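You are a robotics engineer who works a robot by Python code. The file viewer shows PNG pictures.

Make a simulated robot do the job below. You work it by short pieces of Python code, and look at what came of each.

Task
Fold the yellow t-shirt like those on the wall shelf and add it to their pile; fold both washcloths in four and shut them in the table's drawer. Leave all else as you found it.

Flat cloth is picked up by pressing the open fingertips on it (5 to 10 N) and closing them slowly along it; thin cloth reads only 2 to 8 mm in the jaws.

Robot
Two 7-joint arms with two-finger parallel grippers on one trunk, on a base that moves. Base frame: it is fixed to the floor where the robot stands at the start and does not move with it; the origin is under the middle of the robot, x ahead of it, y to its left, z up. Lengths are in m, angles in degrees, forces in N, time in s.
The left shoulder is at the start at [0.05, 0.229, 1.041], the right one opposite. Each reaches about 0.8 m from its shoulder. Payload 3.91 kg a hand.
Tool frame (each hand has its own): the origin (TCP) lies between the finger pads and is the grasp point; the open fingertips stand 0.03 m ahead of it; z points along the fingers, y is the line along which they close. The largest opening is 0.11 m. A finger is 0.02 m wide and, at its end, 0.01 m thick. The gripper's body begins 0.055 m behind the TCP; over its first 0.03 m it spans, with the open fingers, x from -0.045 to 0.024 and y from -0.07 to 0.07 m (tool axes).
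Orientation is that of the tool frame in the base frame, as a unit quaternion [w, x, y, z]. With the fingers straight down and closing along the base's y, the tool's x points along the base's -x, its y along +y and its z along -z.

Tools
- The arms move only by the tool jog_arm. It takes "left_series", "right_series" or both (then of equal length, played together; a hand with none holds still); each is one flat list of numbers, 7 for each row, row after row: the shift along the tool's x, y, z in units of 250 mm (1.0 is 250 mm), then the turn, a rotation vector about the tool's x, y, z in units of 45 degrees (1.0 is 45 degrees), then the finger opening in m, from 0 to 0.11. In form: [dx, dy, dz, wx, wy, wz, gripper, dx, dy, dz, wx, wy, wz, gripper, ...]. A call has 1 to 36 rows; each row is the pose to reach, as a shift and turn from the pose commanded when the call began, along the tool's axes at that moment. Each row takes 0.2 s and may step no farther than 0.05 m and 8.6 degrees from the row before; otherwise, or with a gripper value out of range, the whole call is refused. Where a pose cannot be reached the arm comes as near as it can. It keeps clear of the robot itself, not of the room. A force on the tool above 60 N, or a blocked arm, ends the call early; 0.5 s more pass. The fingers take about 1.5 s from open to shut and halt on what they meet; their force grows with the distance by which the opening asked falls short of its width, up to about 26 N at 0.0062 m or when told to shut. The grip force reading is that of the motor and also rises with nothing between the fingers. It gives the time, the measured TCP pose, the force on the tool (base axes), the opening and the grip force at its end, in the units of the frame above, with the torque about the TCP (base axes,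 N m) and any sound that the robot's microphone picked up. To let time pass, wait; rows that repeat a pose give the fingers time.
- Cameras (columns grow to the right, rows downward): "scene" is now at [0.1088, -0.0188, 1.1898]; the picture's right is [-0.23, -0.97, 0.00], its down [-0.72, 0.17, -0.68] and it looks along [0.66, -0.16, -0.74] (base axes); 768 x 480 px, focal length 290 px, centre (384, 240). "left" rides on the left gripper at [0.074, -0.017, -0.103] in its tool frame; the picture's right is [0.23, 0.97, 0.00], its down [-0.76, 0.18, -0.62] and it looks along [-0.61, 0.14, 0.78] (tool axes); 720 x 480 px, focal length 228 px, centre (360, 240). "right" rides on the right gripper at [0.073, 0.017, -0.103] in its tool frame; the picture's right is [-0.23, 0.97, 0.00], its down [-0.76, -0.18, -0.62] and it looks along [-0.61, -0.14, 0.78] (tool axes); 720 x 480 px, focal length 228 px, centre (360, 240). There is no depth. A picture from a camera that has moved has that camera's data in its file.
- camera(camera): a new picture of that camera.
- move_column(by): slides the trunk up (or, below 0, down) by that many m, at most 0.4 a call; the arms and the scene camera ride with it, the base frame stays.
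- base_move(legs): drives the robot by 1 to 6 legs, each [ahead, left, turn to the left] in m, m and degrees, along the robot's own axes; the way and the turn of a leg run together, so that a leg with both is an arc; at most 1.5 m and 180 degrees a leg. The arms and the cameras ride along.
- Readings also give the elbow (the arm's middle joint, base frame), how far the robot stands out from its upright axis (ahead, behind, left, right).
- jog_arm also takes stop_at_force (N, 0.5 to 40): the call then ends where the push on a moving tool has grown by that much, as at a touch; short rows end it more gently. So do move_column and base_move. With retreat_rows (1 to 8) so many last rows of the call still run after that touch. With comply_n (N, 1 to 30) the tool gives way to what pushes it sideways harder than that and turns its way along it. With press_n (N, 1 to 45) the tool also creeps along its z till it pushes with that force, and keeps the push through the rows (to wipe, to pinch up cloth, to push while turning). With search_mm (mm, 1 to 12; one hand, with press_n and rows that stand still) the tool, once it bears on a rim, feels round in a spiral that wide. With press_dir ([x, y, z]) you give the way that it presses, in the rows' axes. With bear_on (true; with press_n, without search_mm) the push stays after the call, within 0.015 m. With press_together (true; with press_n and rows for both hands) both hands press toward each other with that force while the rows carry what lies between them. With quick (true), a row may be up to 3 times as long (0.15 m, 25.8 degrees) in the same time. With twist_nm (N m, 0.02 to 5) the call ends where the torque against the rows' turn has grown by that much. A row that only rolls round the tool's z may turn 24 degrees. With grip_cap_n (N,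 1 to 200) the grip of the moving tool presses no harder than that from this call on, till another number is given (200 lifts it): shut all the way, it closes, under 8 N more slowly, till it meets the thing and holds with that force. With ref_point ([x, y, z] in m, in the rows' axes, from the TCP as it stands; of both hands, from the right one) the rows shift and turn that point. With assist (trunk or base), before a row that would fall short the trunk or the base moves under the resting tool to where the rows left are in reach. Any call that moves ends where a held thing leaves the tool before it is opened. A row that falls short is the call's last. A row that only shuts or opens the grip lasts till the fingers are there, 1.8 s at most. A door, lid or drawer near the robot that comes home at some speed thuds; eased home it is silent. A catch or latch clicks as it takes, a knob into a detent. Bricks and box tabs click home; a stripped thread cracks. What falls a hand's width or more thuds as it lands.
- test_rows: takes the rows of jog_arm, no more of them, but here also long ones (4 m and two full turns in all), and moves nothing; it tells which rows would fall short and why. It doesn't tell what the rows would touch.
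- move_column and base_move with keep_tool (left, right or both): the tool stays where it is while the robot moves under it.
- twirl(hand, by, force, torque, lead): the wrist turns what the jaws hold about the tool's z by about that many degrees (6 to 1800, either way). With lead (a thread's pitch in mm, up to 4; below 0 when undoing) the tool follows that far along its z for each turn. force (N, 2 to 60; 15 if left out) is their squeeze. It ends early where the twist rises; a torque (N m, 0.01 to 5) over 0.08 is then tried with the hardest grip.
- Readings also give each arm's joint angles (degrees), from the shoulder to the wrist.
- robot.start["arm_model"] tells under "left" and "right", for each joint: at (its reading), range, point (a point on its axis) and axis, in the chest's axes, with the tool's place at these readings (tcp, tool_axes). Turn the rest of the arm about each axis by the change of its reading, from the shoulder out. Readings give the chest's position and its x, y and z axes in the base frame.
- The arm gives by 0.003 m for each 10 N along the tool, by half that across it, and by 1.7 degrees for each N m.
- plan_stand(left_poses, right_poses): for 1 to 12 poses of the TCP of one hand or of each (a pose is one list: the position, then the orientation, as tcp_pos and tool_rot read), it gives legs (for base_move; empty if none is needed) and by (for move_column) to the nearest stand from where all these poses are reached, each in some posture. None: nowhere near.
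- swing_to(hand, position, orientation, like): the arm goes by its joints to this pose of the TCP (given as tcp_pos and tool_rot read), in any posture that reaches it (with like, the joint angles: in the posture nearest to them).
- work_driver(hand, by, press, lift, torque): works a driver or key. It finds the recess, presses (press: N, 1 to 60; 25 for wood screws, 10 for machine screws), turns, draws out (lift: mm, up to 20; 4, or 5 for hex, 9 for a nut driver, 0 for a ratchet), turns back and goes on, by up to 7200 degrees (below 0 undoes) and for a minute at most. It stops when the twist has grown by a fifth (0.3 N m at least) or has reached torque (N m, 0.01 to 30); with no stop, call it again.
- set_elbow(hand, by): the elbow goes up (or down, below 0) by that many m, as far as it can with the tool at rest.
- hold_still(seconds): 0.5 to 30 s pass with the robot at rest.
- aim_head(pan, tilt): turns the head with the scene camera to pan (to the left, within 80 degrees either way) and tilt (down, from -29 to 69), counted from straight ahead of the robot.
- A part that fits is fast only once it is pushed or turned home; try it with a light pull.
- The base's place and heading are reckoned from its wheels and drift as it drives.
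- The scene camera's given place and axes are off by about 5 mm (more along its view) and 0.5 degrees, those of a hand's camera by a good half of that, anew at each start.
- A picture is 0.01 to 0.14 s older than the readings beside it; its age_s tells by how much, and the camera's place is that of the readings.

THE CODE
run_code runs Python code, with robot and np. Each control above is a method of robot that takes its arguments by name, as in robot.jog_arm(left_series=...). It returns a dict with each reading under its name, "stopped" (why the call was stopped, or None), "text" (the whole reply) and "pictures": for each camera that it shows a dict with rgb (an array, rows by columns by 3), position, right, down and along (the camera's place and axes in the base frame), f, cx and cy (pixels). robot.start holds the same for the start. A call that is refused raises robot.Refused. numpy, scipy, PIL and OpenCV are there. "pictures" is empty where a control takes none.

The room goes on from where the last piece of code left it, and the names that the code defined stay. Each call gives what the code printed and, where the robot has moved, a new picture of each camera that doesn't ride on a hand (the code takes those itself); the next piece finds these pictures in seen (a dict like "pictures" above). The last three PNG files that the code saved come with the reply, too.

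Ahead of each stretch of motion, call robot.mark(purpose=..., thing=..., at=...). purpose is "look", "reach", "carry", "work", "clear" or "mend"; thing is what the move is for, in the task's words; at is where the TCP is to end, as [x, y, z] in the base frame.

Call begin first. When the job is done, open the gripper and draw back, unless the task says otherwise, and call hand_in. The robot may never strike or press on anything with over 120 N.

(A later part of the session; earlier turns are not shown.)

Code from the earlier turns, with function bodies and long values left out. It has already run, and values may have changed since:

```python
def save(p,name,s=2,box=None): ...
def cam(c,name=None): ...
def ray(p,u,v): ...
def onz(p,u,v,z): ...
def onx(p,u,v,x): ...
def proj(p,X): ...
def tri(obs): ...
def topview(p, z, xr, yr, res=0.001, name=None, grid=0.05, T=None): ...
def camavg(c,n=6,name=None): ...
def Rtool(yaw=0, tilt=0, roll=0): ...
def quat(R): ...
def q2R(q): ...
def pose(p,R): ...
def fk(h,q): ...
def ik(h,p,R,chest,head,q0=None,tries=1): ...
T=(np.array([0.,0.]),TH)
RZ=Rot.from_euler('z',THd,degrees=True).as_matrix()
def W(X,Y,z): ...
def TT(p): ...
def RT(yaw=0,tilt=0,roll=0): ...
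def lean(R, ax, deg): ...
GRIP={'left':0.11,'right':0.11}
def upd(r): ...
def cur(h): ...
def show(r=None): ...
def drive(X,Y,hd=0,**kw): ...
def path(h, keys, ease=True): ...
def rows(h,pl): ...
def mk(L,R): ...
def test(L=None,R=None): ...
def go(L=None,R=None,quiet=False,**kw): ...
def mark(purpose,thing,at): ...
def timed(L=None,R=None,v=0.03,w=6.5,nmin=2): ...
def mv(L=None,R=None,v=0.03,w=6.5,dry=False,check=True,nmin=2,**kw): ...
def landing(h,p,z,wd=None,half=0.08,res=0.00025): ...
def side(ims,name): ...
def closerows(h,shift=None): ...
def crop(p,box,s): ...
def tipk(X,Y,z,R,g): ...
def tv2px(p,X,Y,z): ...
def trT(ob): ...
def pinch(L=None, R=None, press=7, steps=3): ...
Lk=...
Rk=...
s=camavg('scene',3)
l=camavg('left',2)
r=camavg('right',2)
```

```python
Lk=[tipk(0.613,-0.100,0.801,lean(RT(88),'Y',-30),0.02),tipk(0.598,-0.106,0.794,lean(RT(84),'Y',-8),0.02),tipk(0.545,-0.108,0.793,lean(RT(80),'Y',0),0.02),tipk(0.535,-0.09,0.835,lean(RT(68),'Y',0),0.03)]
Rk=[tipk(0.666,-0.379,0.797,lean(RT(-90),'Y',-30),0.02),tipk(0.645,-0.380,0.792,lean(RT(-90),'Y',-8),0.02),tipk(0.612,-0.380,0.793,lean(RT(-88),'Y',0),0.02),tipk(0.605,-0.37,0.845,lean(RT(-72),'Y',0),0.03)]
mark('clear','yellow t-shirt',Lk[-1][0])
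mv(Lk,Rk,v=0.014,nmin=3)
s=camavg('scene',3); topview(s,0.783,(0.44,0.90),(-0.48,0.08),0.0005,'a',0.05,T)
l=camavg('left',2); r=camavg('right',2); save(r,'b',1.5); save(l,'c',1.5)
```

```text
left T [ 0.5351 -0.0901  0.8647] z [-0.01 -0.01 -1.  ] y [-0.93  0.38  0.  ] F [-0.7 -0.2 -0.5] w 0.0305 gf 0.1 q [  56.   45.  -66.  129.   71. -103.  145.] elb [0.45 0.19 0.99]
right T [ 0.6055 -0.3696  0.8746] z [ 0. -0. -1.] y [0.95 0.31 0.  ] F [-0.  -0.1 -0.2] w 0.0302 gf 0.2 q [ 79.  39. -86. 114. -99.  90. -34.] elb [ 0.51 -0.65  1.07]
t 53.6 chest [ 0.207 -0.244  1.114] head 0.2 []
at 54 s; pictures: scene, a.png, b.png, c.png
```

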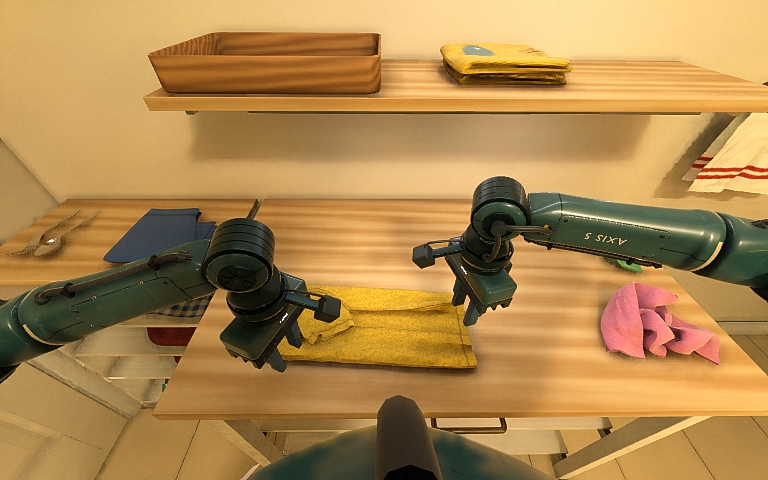

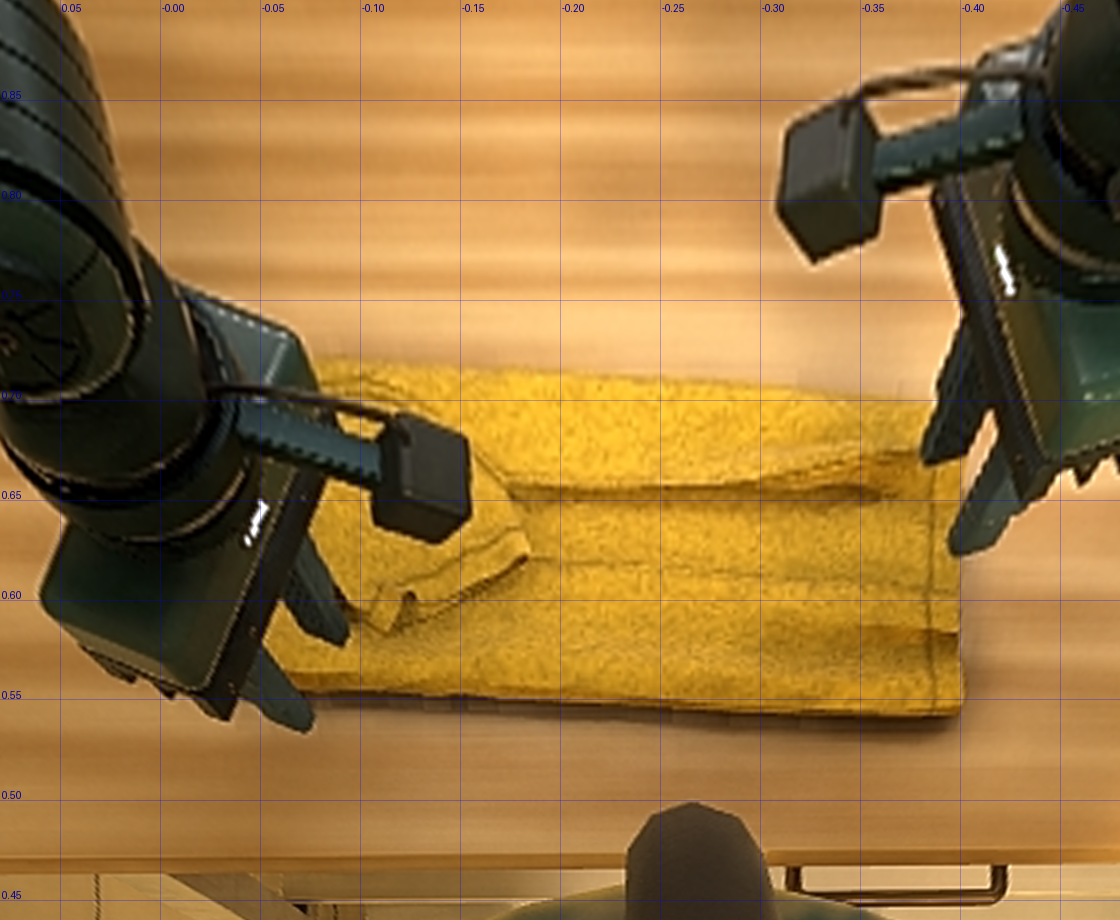

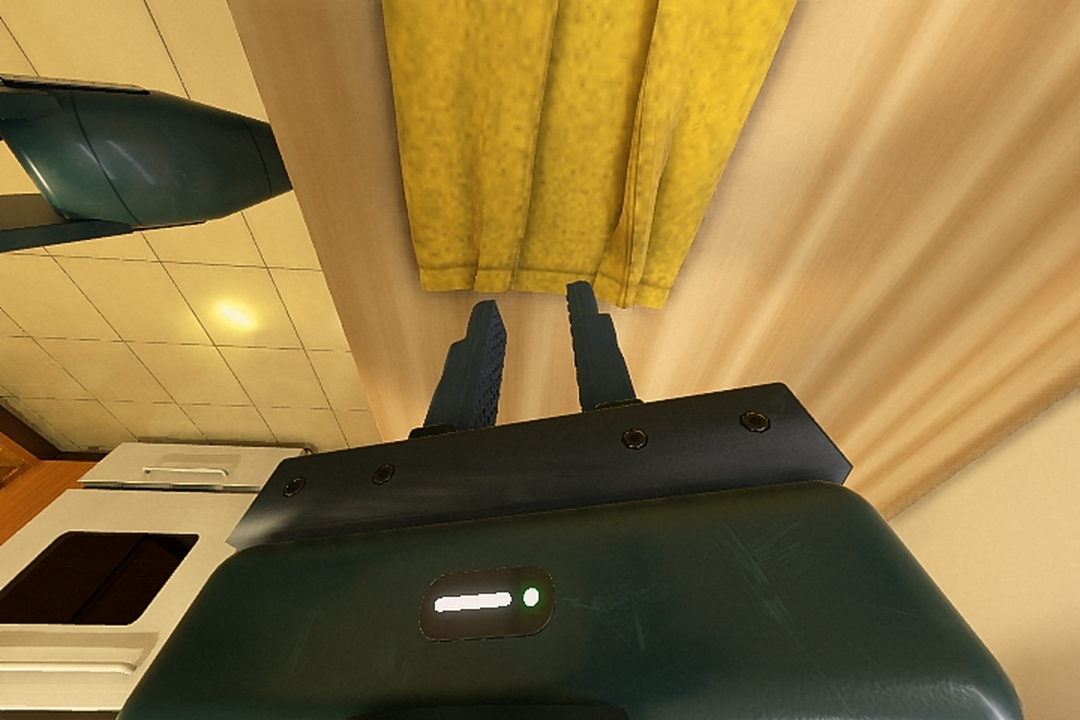

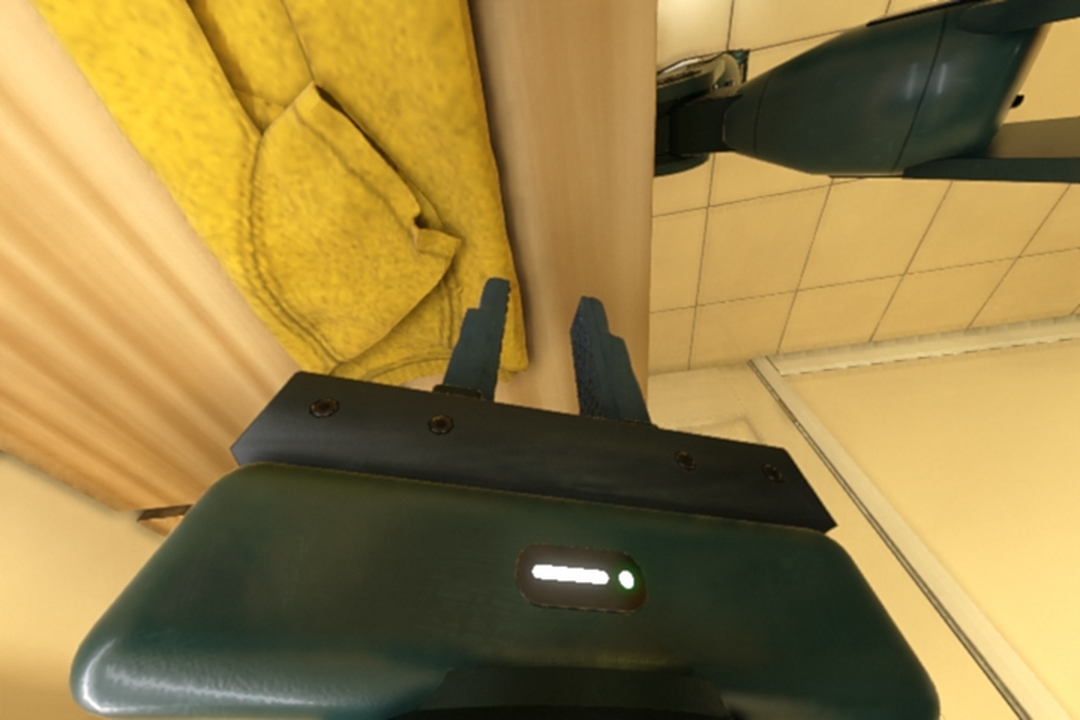

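```python
print('lip',TT(onz(r,628/1.5,305/1.5,0.79)),'apex',TT(onz(r,600/1.5,280/1.5,0.787)),'fold',TT(onz(r,662/1.5,307/1.5,0.783)),'near',TT(onz(r,421/1.5,291/1.5,0.783)))
Rk=[tipk(0.672,-0.378,0.812,RT(-72),0.012),tipk(0.676,-0.378,0.788,RT(-72),0.012),tipk(0.628,-0.378,0.787,RT(-72),0.012),tipk(0.62,-0.355,0.825,RT(-60),0.02),tipk(0.615,-0.27,0.85,RT(-35),0.035)]
pl,_=cur('left'); pe=W(0.49,0.16,0.89)
Lk=[(pl+(pe-pl)*f,RT(68-28*f),0.03) for f in(0.2,0.45,0.7,0.9,1.0)]
mark('work','yellow t-shirt',Rk[2][0])
mv(Lk,Rk,v=[0.025,0.022,0.016,0.025,0.03])
s=camavg('scene',3); topview(s,0.783,(0.44,0.80),(-0.48,0.08),0.0005,'a',0.05,T)
l=camavg('left',2); r=camavg('right',2); save(r,'b',1.5); topview(l,0.783,(0.44,0.80),(-0.3,0.08),0.0005,'c',0.05,T)
```

```text
lip [ 0.6629 -0.3949  0.79  ] apex [ 0.643  -0.3812  0.787 ] fold [ 0.6875 -0.3983  0.783 ] near [ 0.534  -0.3996  0.783 ]
left T [0.4897 0.16   0.891 ] z [ 0.01  0.   -1.  ] y [-0.65  0.76 -0.  ] F [-0.2 -0.6 -0.2] w 0.0305 gf 0.0 q [ 48. 101. -60. 130.  88. -76.  71.] elb [0.23 0.29 1.15]
right T [ 0.6151 -0.2693  0.8803] z [-0. -0. -1.] y [ 0.57  0.82 -0.  ] F [-0.1  0.1  0. ] w 0.0346 gf 0.1 q [ 81.  21. -87. 102. -98.  91. -64.] elb [ 0.55 -0.56  1.07]
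t 57.4 chest [ 0.207 -0.244  1.114] head 0.2 []
at 57 s; pictures: scene, a.png, b.png, c.png
```

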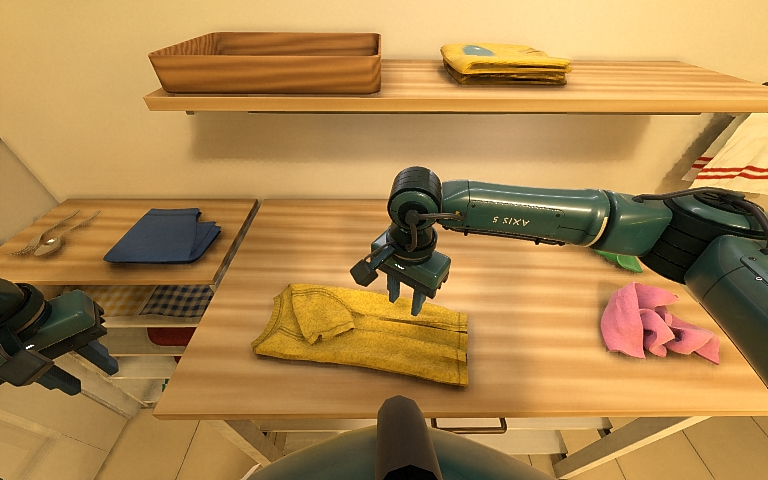

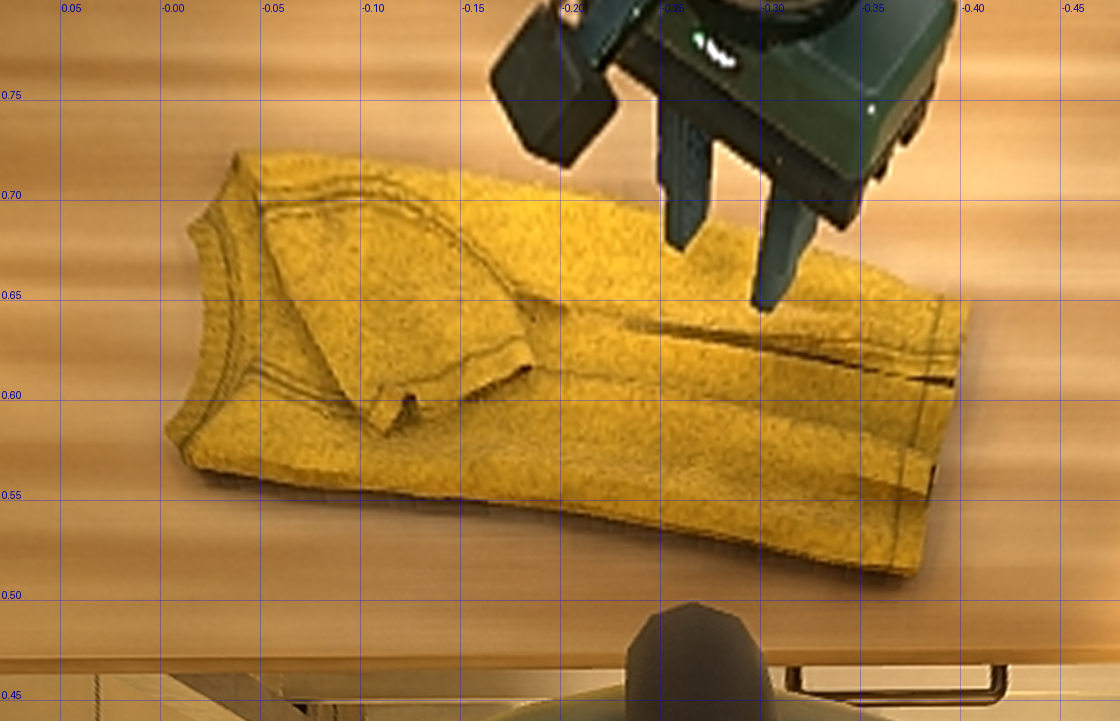

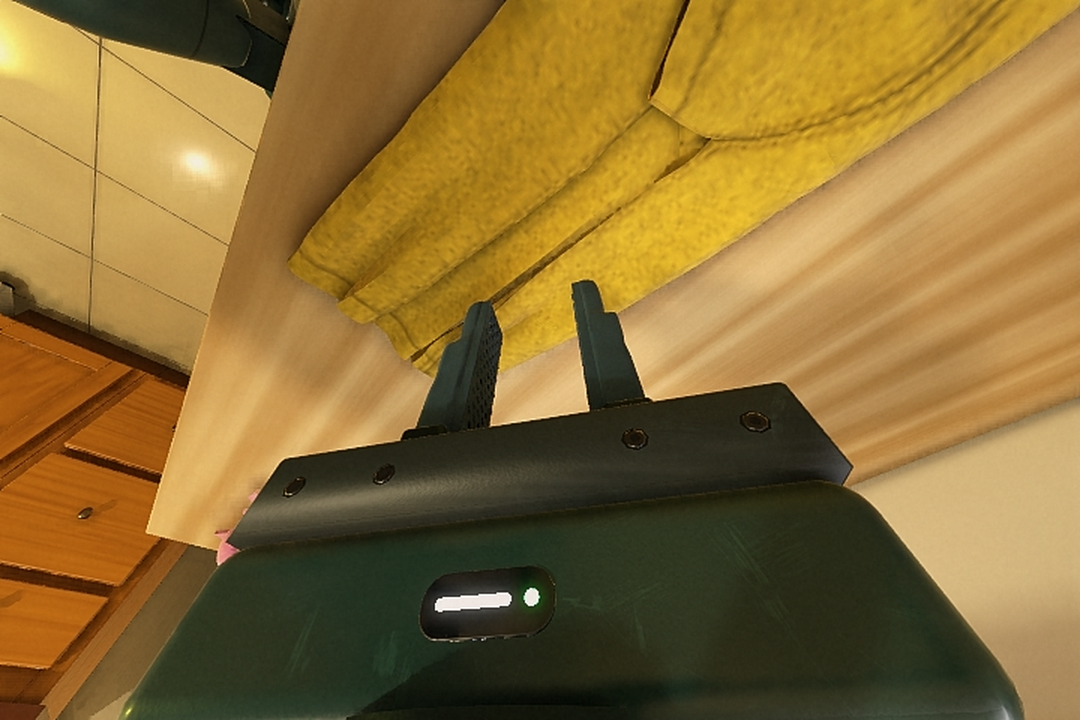

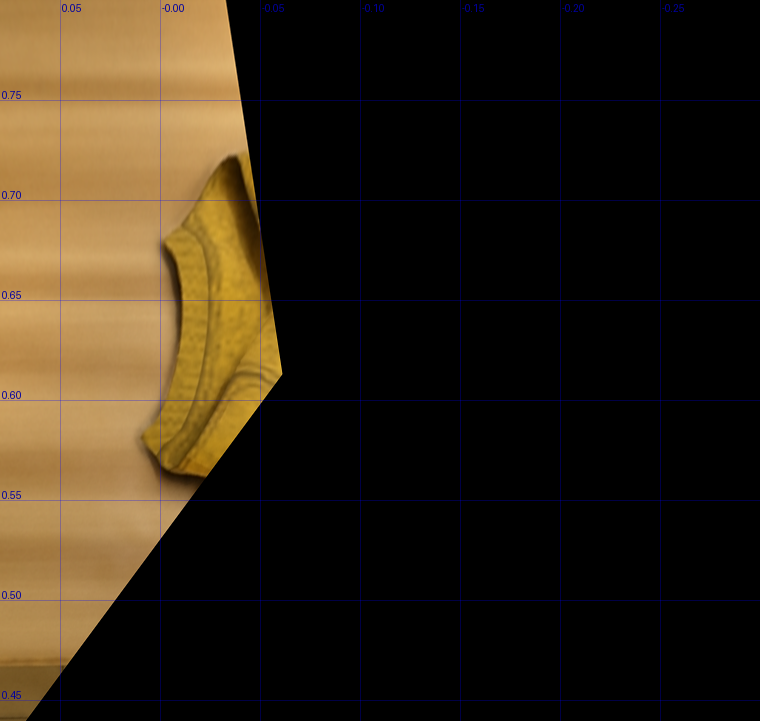

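```python
print('near hem',TT(onz(r,289/1.5,261/1.5,0.783)),'far lip',TT(onz(r,414/1.5,364/1.5,0.786)))
Rg=lean(RT(-9),'X',-2)
Rk=[tipk(0.632,-0.09,0.828,RT(-12),0.032),tipk(0.641,-0.037,0.797,Rg,0.032)]
mark('reach','yellow t-shirt',Rk[-1][0])
mv(None,Rk,v=[0.035,0.018])
r=camavg('right',2); save(r,'b',1.5); landing('right',r,0.780).save('a.png')
```

```text
near hem [ 0.506  -0.3764  0.783 ] far lip [ 0.6022 -0.3953  0.786 ]
NOT RUN: right hand would fall short: row 9, 10 (row 9: joint 2 at its end (1 is at the shoulder); short by 0.015 m and 1.0 degrees; no clear posture reaches the last pose from here; it does with the base 0.1 m ahead and 0.0 to the left; it does with the tool turned by [15.0, 1.0, 0.0] degrees about the base axes; with assist the robot looks for a place from which the rows are in reach)
Traceback (most recent call last):
  File "code30", line 6, in <module>
    mv(None,Rk,v=[0.035,0.018])
    ~~^^^^^^^^^^^^^^^^^^^^^^^^^
  File "code14", line 23, in mv
    if not dry: raise RuntimeError('reach')
                ^^^^^^^^^^^^^^^^^^^^^^^^^^^
RuntimeError: reach
at 57 s; pictures: scene
```

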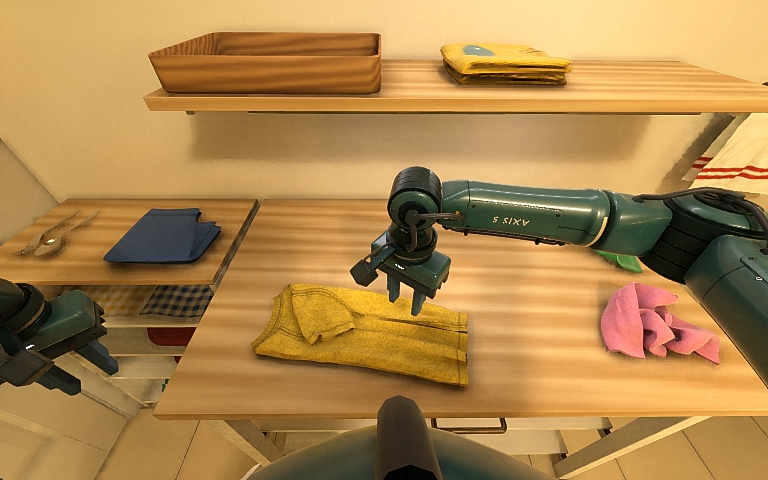

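```python
Rg=lean(RT(-9,16),'X',-2)
Rk=[tipk(0.630,-0.09,0.828,RT(-12,12),0.032),tipk(0.643,-0.037,0.797,Rg,0.032)]
mark('reach','yellow t-shirt',Rk[-1][0])
mv(None,Rk,v=[0.035,0.018])
r=camavg('right',2); save(r,'b',1.5); landing('right',r,0.780).save('a.png')
```

```text
NOT RUN: right hand would fall short: row 9, 10 (row 9: joint 2 at its end (1 is at the shoulder); short by 0.008 m and 1.0 degrees; no clear posture reaches the last pose from here; it does with the base 0.071 m ahead and 0.071 to the left; it does with the tool turned by [9.0, 11.0, 3.0] degrees about the base axes; with assist the robot looks for a place from which the rows are in reach)
Traceback (most recent call last):
  File "code31", line 5, in <module>
    mv(None,Rk,v=[0.035,0.018])
    ~~^^^^^^^^^^^^^^^^^^^^^^^^^
  File "code14", line 23, in mv
    if not dry: raise RuntimeError('reach')
                ^^^^^^^^^^^^^^^^^^^^^^^^^^^
RuntimeError: reach
at 57 s; pictures: scene
```

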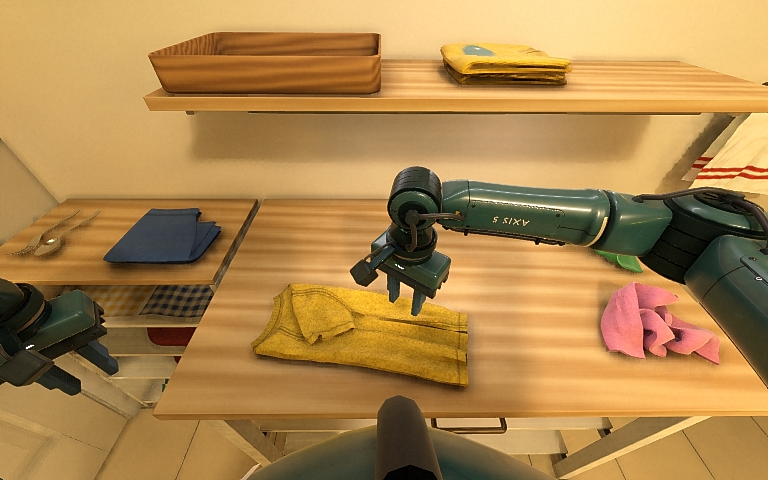

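```python
mark('reach','yellow t-shirt',W(0.643,-0.037,0.827))
r=drive(0.207,-0.172,0.2); show(r)
Rg=lean(RT(-9,0),'X',-2)
Rk=[tipk(0.634,-0.085,0.828,RT(-14,0),0.032),tipk(0.641,-0.037,0.797,Rg,0.032)]
mv(None,Rk,v=[0.03,0.018])
r=camavg('right',2); save(r,'b',1.5); landing('right',r,0.780).save('a.png')
```

```text
left T [0.4911 0.2309 0.8913] z [ 0.01  0.   -1.  ] y [-0.65  0.76 -0.  ] F [-0.2 -0.4  0. ] w 0.0305 gf 0.0 q [ 48. 101. -60. 130.  88. -76.  71.] elb [0.23 0.36 1.15]
right T [ 0.6156 -0.1991  0.8802] z [-0. -0. -1.] y [ 0.58  0.81 -0.  ] F [0.2 0.1 0. ] w 0.0346 gf 0.1 q [ 81.  21. -87. 102. -98.  91. -64.] elb [ 0.55 -0.49  1.07]
t 58.9 chest [ 0.207 -0.172  1.114] head 0.1 []
left T [0.4911 0.231  0.8913] z [ 0.01  0.   -1.  ] y [-0.65  0.76 -0.  ] F [-0.3 -0.1  0. ] w 0.0305 gf 0.1 q [ 48. 101. -60. 130.  88. -76.  71.] elb [0.23 0.36 1.15]
right T [ 0.6408 -0.0352  0.8272] z [-0.   -0.03 -1.  ] y [ 0.16  0.99 -0.03] F [ 0.1 -0.   0.1] w 0.0314 gf 0.0 q [  78.  -13.  -93.   62. -101.   86.  -95.] elb [ 0.55 -0.31  1.05]
t 61.0 chest [ 0.207 -0.172  1.114] head 0.1 []
at 61 s; pictures: scene, b.png, a.png
```

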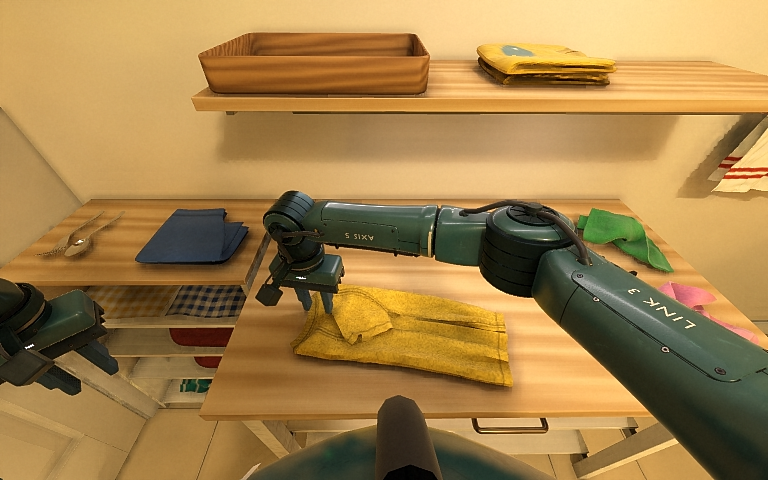

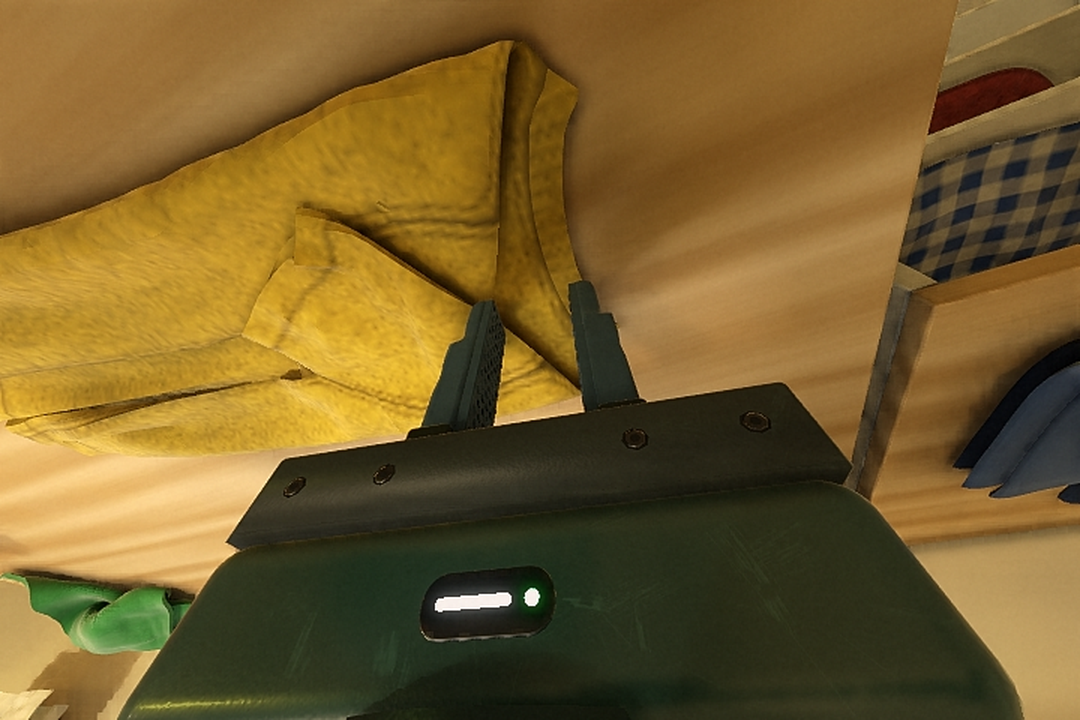

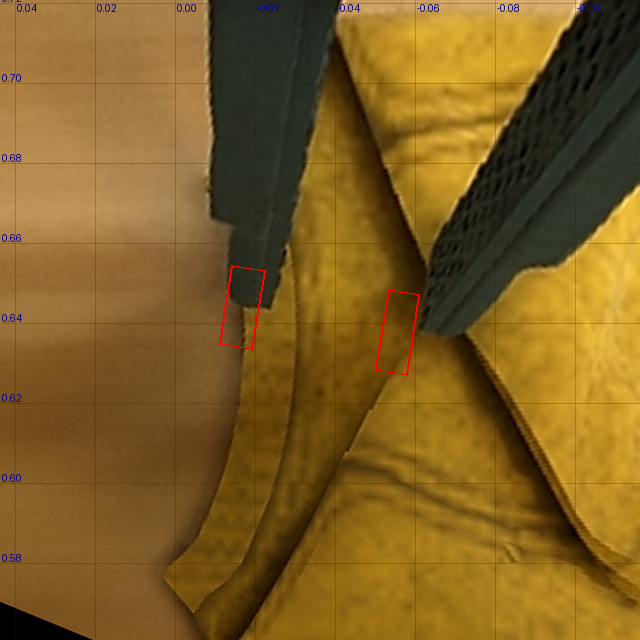

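```python
pinch(None,(W(0.639,-0.040,0.812),Rg,[-0.002,-0.012,0]))
r=camavg('right',2); save(r,'b',1.5)
s=camavg('scene',3); topview(s,0.783,(0.44,0.80),(-0.48,0.08),0.0005,'a',0.05,T)
```

```text
left T [0.4908 0.231  0.8914] z [ 0.01  0.   -1.  ] y [-0.65  0.76 -0.  ] F [-0.8 -0.2 -0.3] w 0.0305 gf 0.0 q [ 48. 101. -60. 130.  88. -76.  71.] elb [0.23 0.36 1.15]
right T [ 0.6393 -0.0393  0.8121] z [ 0.   -0.04 -1.  ] y [ 0.16  0.99 -0.04] F [0.7 1.8 7. ] w 0.0312 gf 0.0 q [  76.  -12.  -94.   62. -102.   85.  -95.] elb [ 0.55 -0.31  1.04]
t 62.7 chest [ 0.206 -0.172  1.114] head 0.1 []
left T [0.4908 0.2311 0.8915] z [ 0.01  0.   -1.  ] y [-0.65  0.76 -0.  ] F [-0.8 -0.3 -0.2] w 0.0305 gf 0.0 q [ 48. 101. -60. 130.  88. -76.  71.] elb [0.23 0.36 1.15]
right T [ 0.6372 -0.0511  0.8127] z [ 0.   -0.04 -1.  ] y [ 0.15  0.99 -0.04] F [0.6 1.9 6.6] w 0.0029 gf 4.0 q [  77.  -10.  -94.   66. -102.   85.  -94.] elb [ 0.55 -0.33  1.04]
t 64.5 chest [ 0.206 -0.172  1.114] head 0.1 []
at 66 s; pictures: scene, b.png, a.png
```

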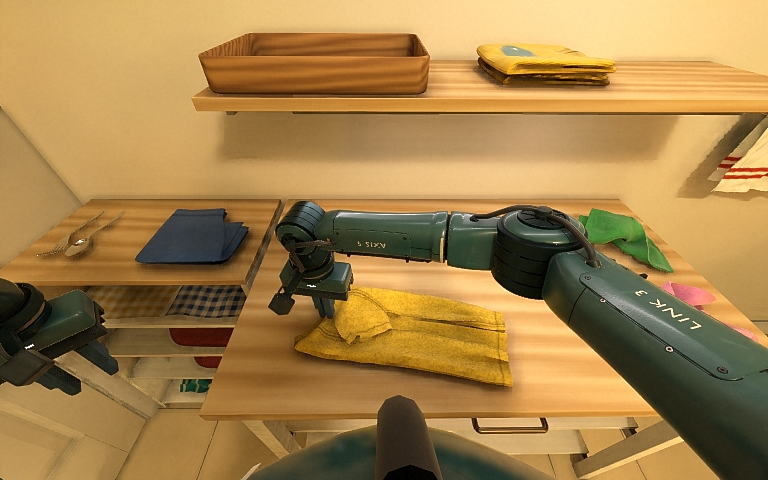

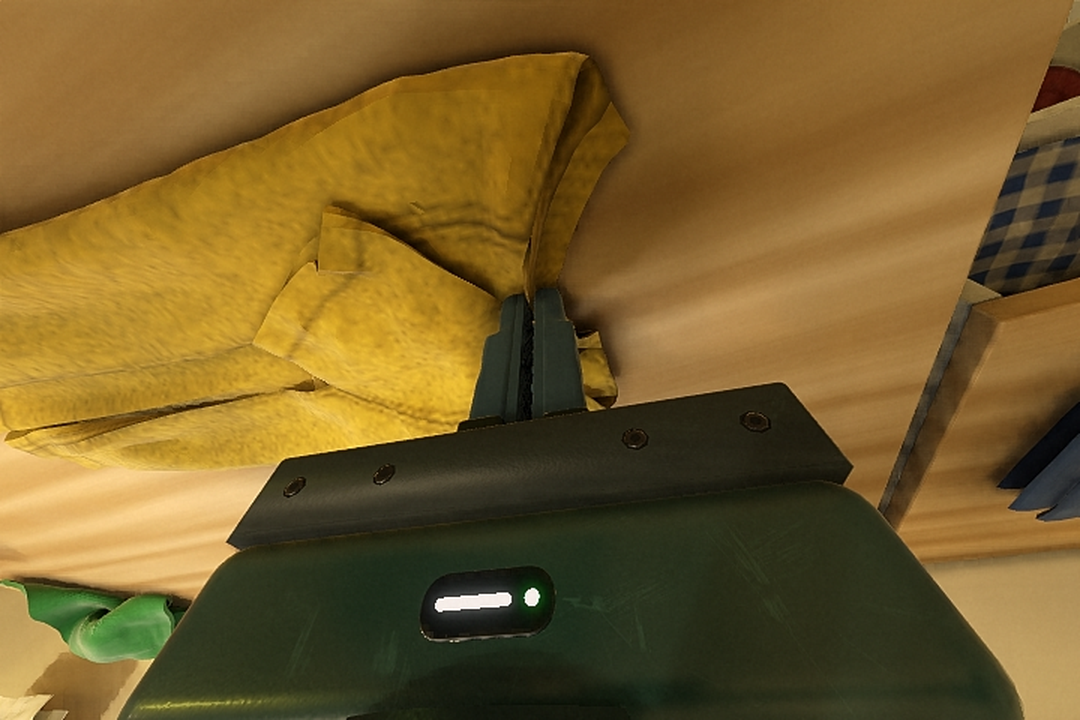

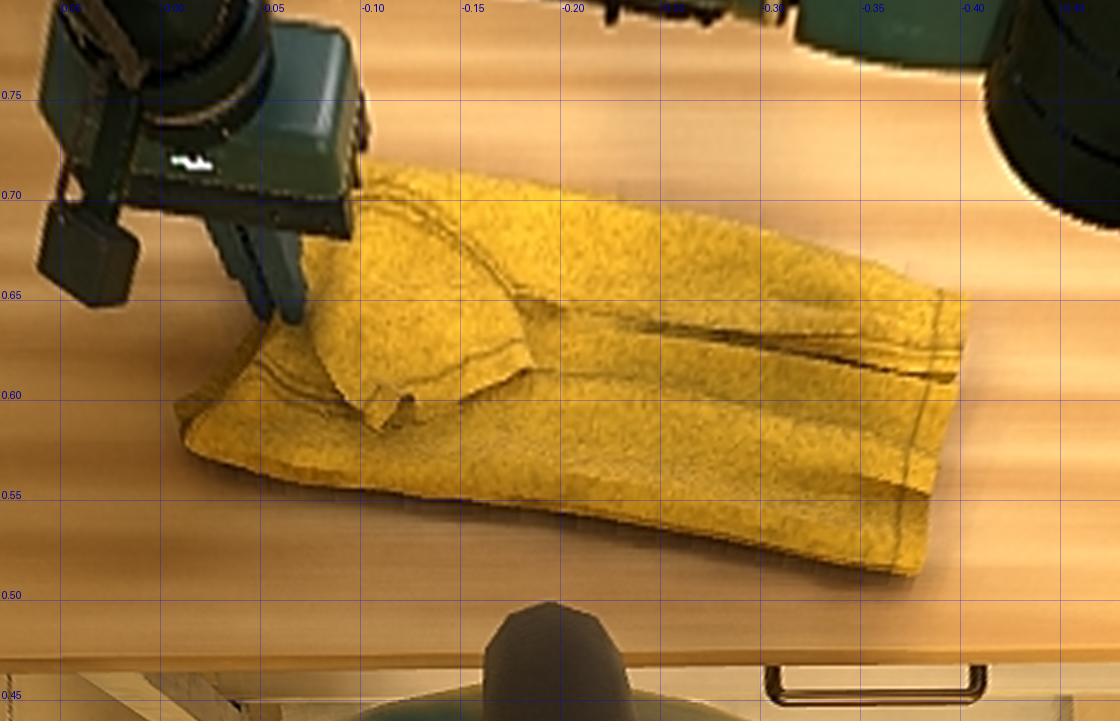

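```python
A=np.array([0.637,-0.053]); B=np.array([0.582,-0.342]); M=(A+B)/2; hl=np.linalg.norm(B-A)/2; ax=(B-A)/(2*hl); print(hl,ax)
SX=[np.cos(np.radians(-10)),np.sin(np.radians(-10)),0]
def hk(u,z,ln,g=0): 
    P=M+ax*u; return tipk(P[0],P[1],z,lean(RT(-10),SX,ln),g)
Rk=[hk(-0.132,0.812,0),hk(-0.085,0.858,7),hk(-0.025,0.90,18)]
mark('work','yellow t-shirt',hk(hl,0.803,40)[0])
mv(None,Rk,v=0.02)
r=camavg('right',2); l=camavg('left',2); s=camavg('scene',2)
side([crop(s,(280,200,540,400),3),crop(r,(100,0,620,400),1.5)],'a')
```

```text
0.14709350767454016 [-0.187  -0.9824]
left T [0.491  0.2311 0.8915] z [ 0.01  0.   -1.  ] y [-0.65  0.76 -0.  ] F [-0.7 -0.4 -0.4] w 0.0305 gf 0.1 q [ 48. 101. -60. 130.  88. -76.  71.] elb [0.23 0.36 1.15]
right T [ 0.611  -0.1842  0.9256] z [ 0.06  0.31 -0.95] y [0.17 0.94 0.31] F [-0.   0.3 -0.3] w 0.0026 gf 3.3 q [ 80.  29. -81. 111. -97.  79. -88.] elb [ 0.53 -0.53  1.07]
t 68.6 chest [ 0.207 -0.172  1.114] head 0.1 []
at 70 s; pictures: scene, a.png
```

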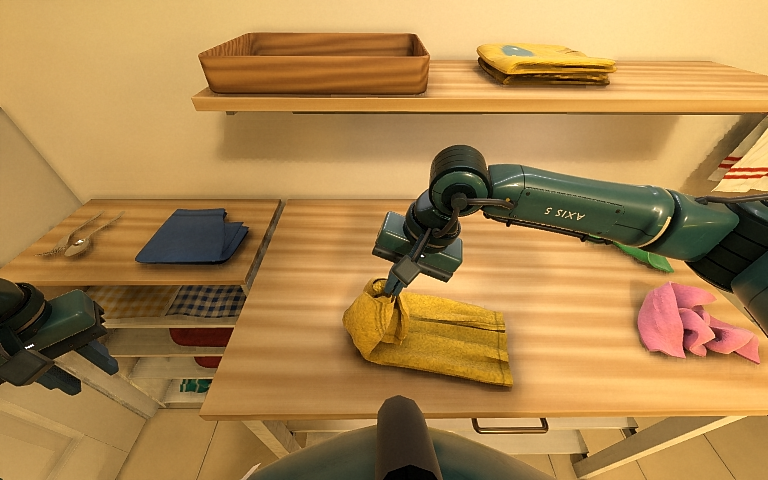

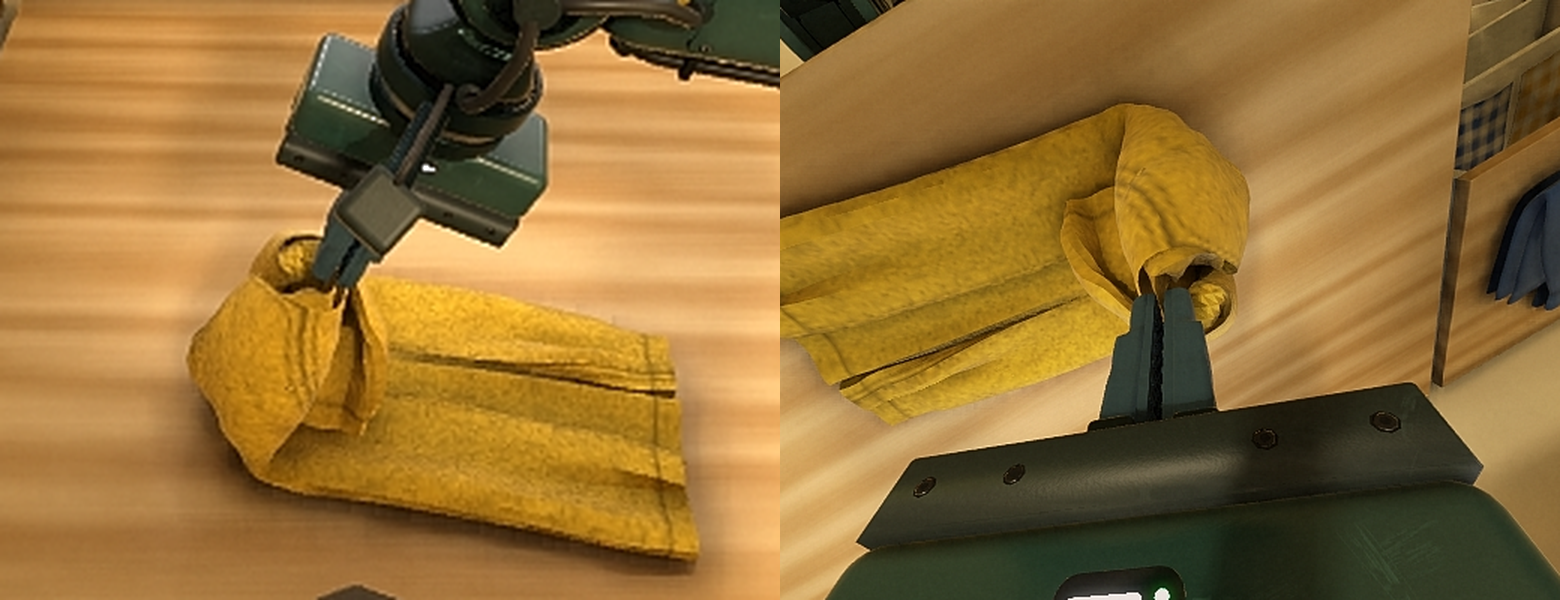

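```python
s=camavg('scene',6)
save(s,'a',8,(325,260,445,380)); save(r,'b',5,(260,50,440,240)); save(l,'c',1.5)
```

```text
at 71 s; pictures: a.png, b.png, c.png
```

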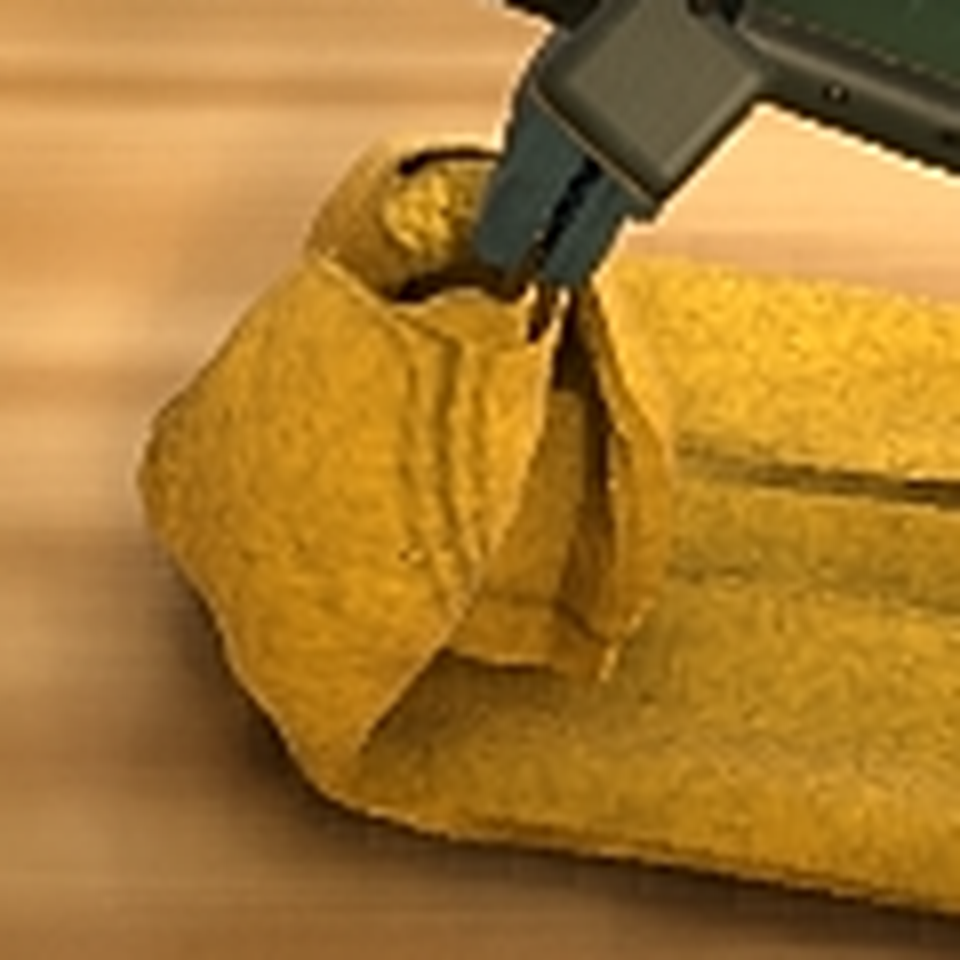

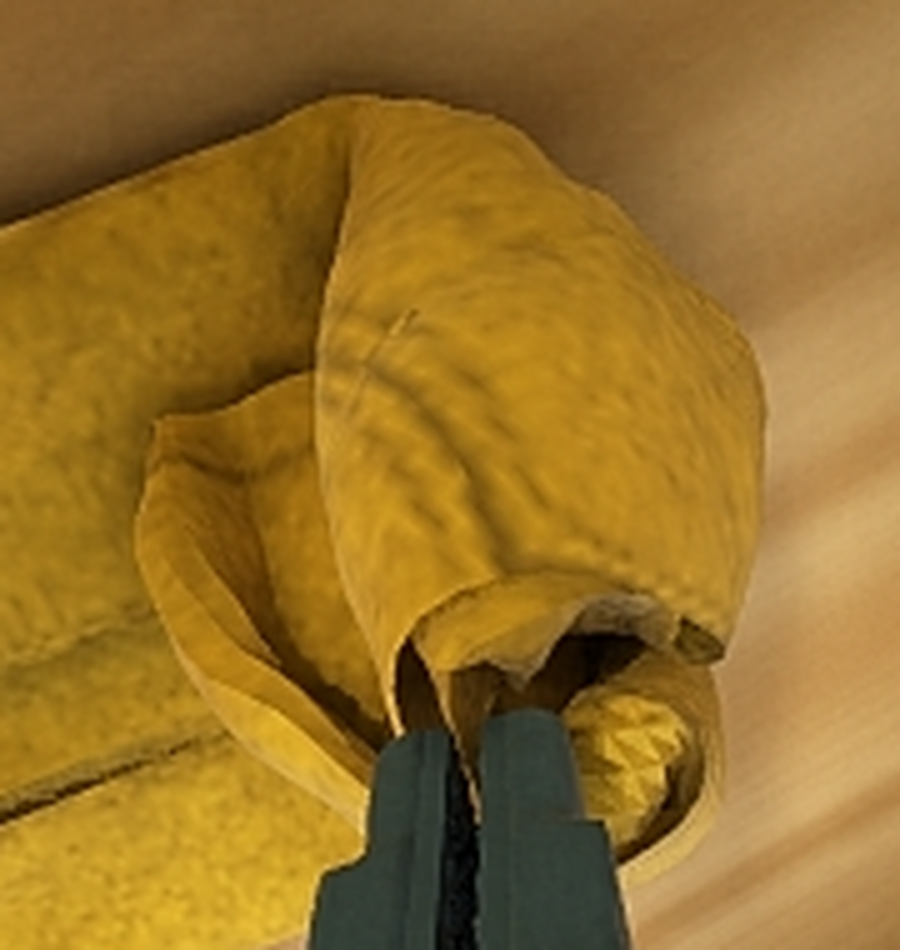

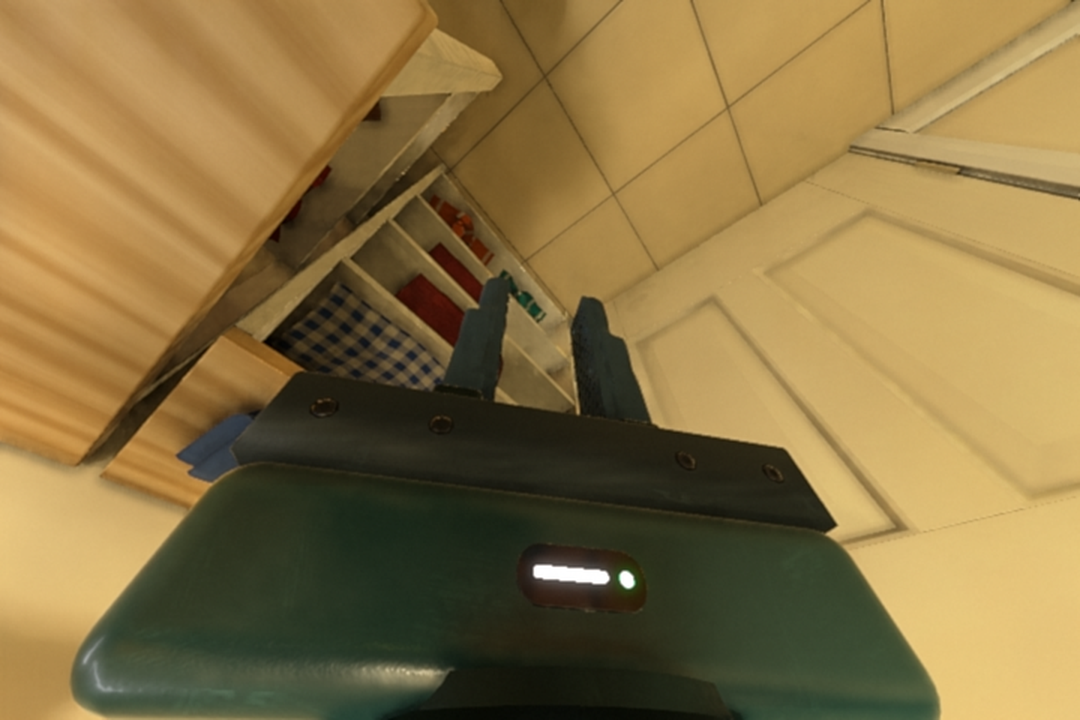

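```python
Rk=[hk(0.04,0.905,26),hk(0.10,0.875,34),hk(0.135,0.838,40)]
mv(None,Rk,v=0.025)
r=camavg('right',2); s=camavg('scene',4)
side([crop(s,(330,240,560,410),4),crop(r,(160,0,620,400),1.5)],'a')
```

```text
left T [0.491  0.2311 0.8914] z [ 0.01  0.   -1.  ] y [-0.65  0.76 -0.  ] F [-0.3 -0.3 -0.2] w 0.0305 gf 0.1 q [ 48. 101. -60. 130.  88. -76.  71.] elb [0.23 0.36 1.15]
right T [ 0.5812 -0.3494  0.8602] z [ 0.11  0.63 -0.77] y [0.14 0.75 0.64] F [ 0.1 -0.   0.1] w 0.0026 gf 3.6 q [  57.   71.  -74.  122.  -83.   49. -130.] elb [ 0.36 -0.69  1.05]
t 73.5 chest [ 0.207 -0.172  1.114] head 0.1 []
at 74 s; pictures: scene, a.png
```

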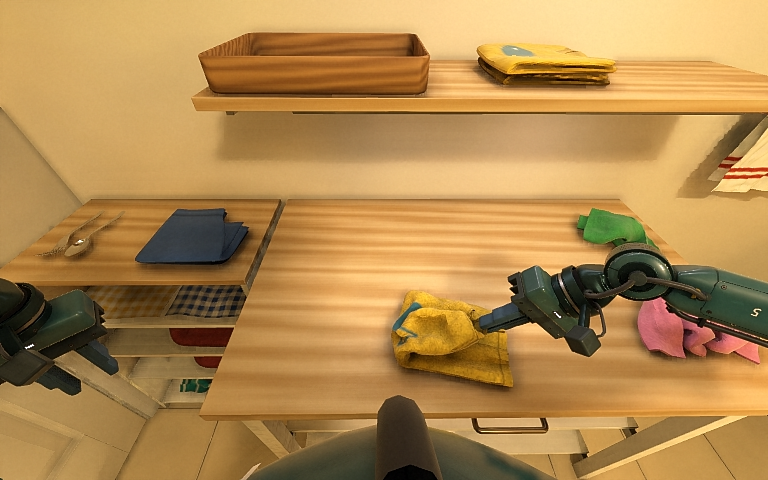

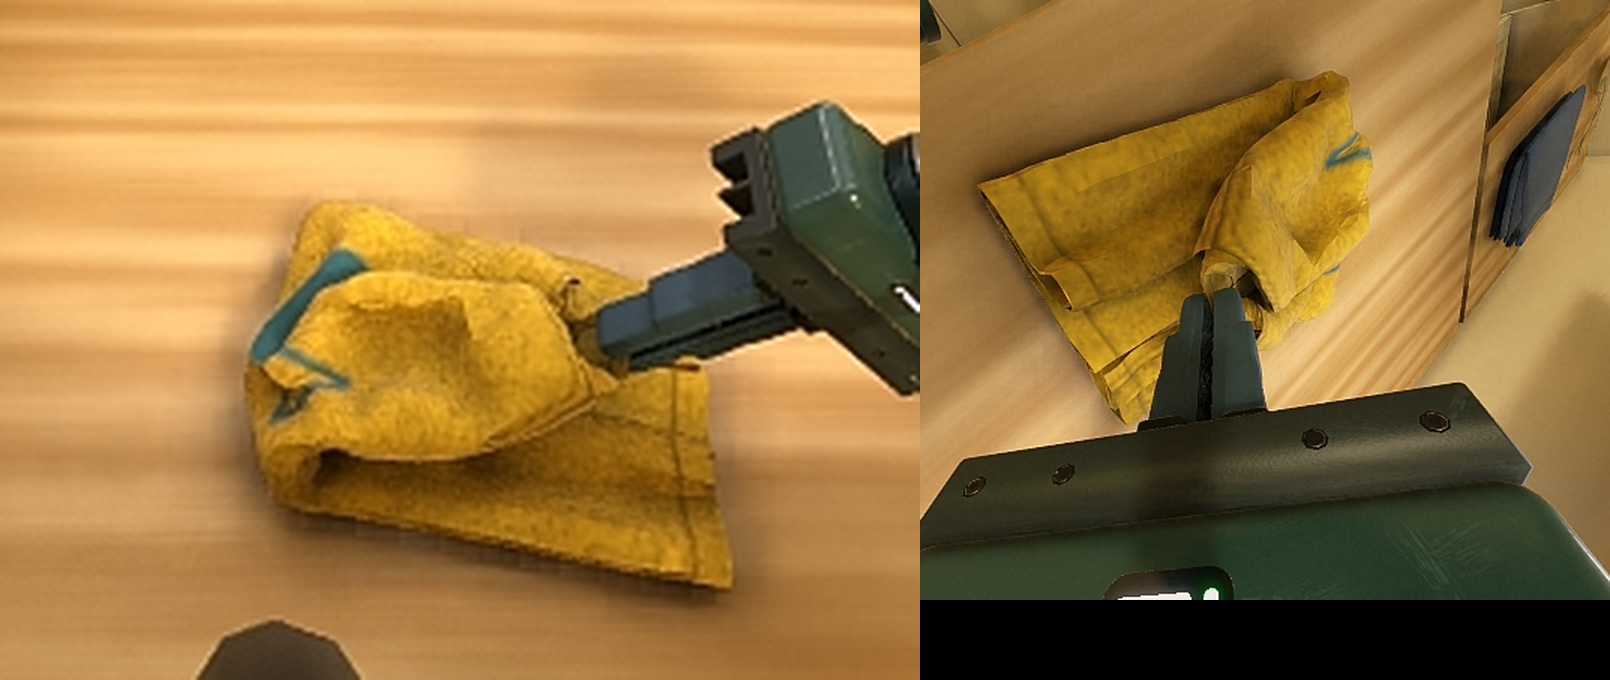

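```python
s=camavg('scene',8); r=camavg('right',3)
save(s,'a',9,(380,280,525,395)); save(r,'b',4.5,(190,30,480,290)); topview(s,0.81,(0.46,0.74),(-0.44,-0.14),0.0003,'c',0.02,T)
```

```text
at 74 s; pictures: a.png, b.png, c.png
```

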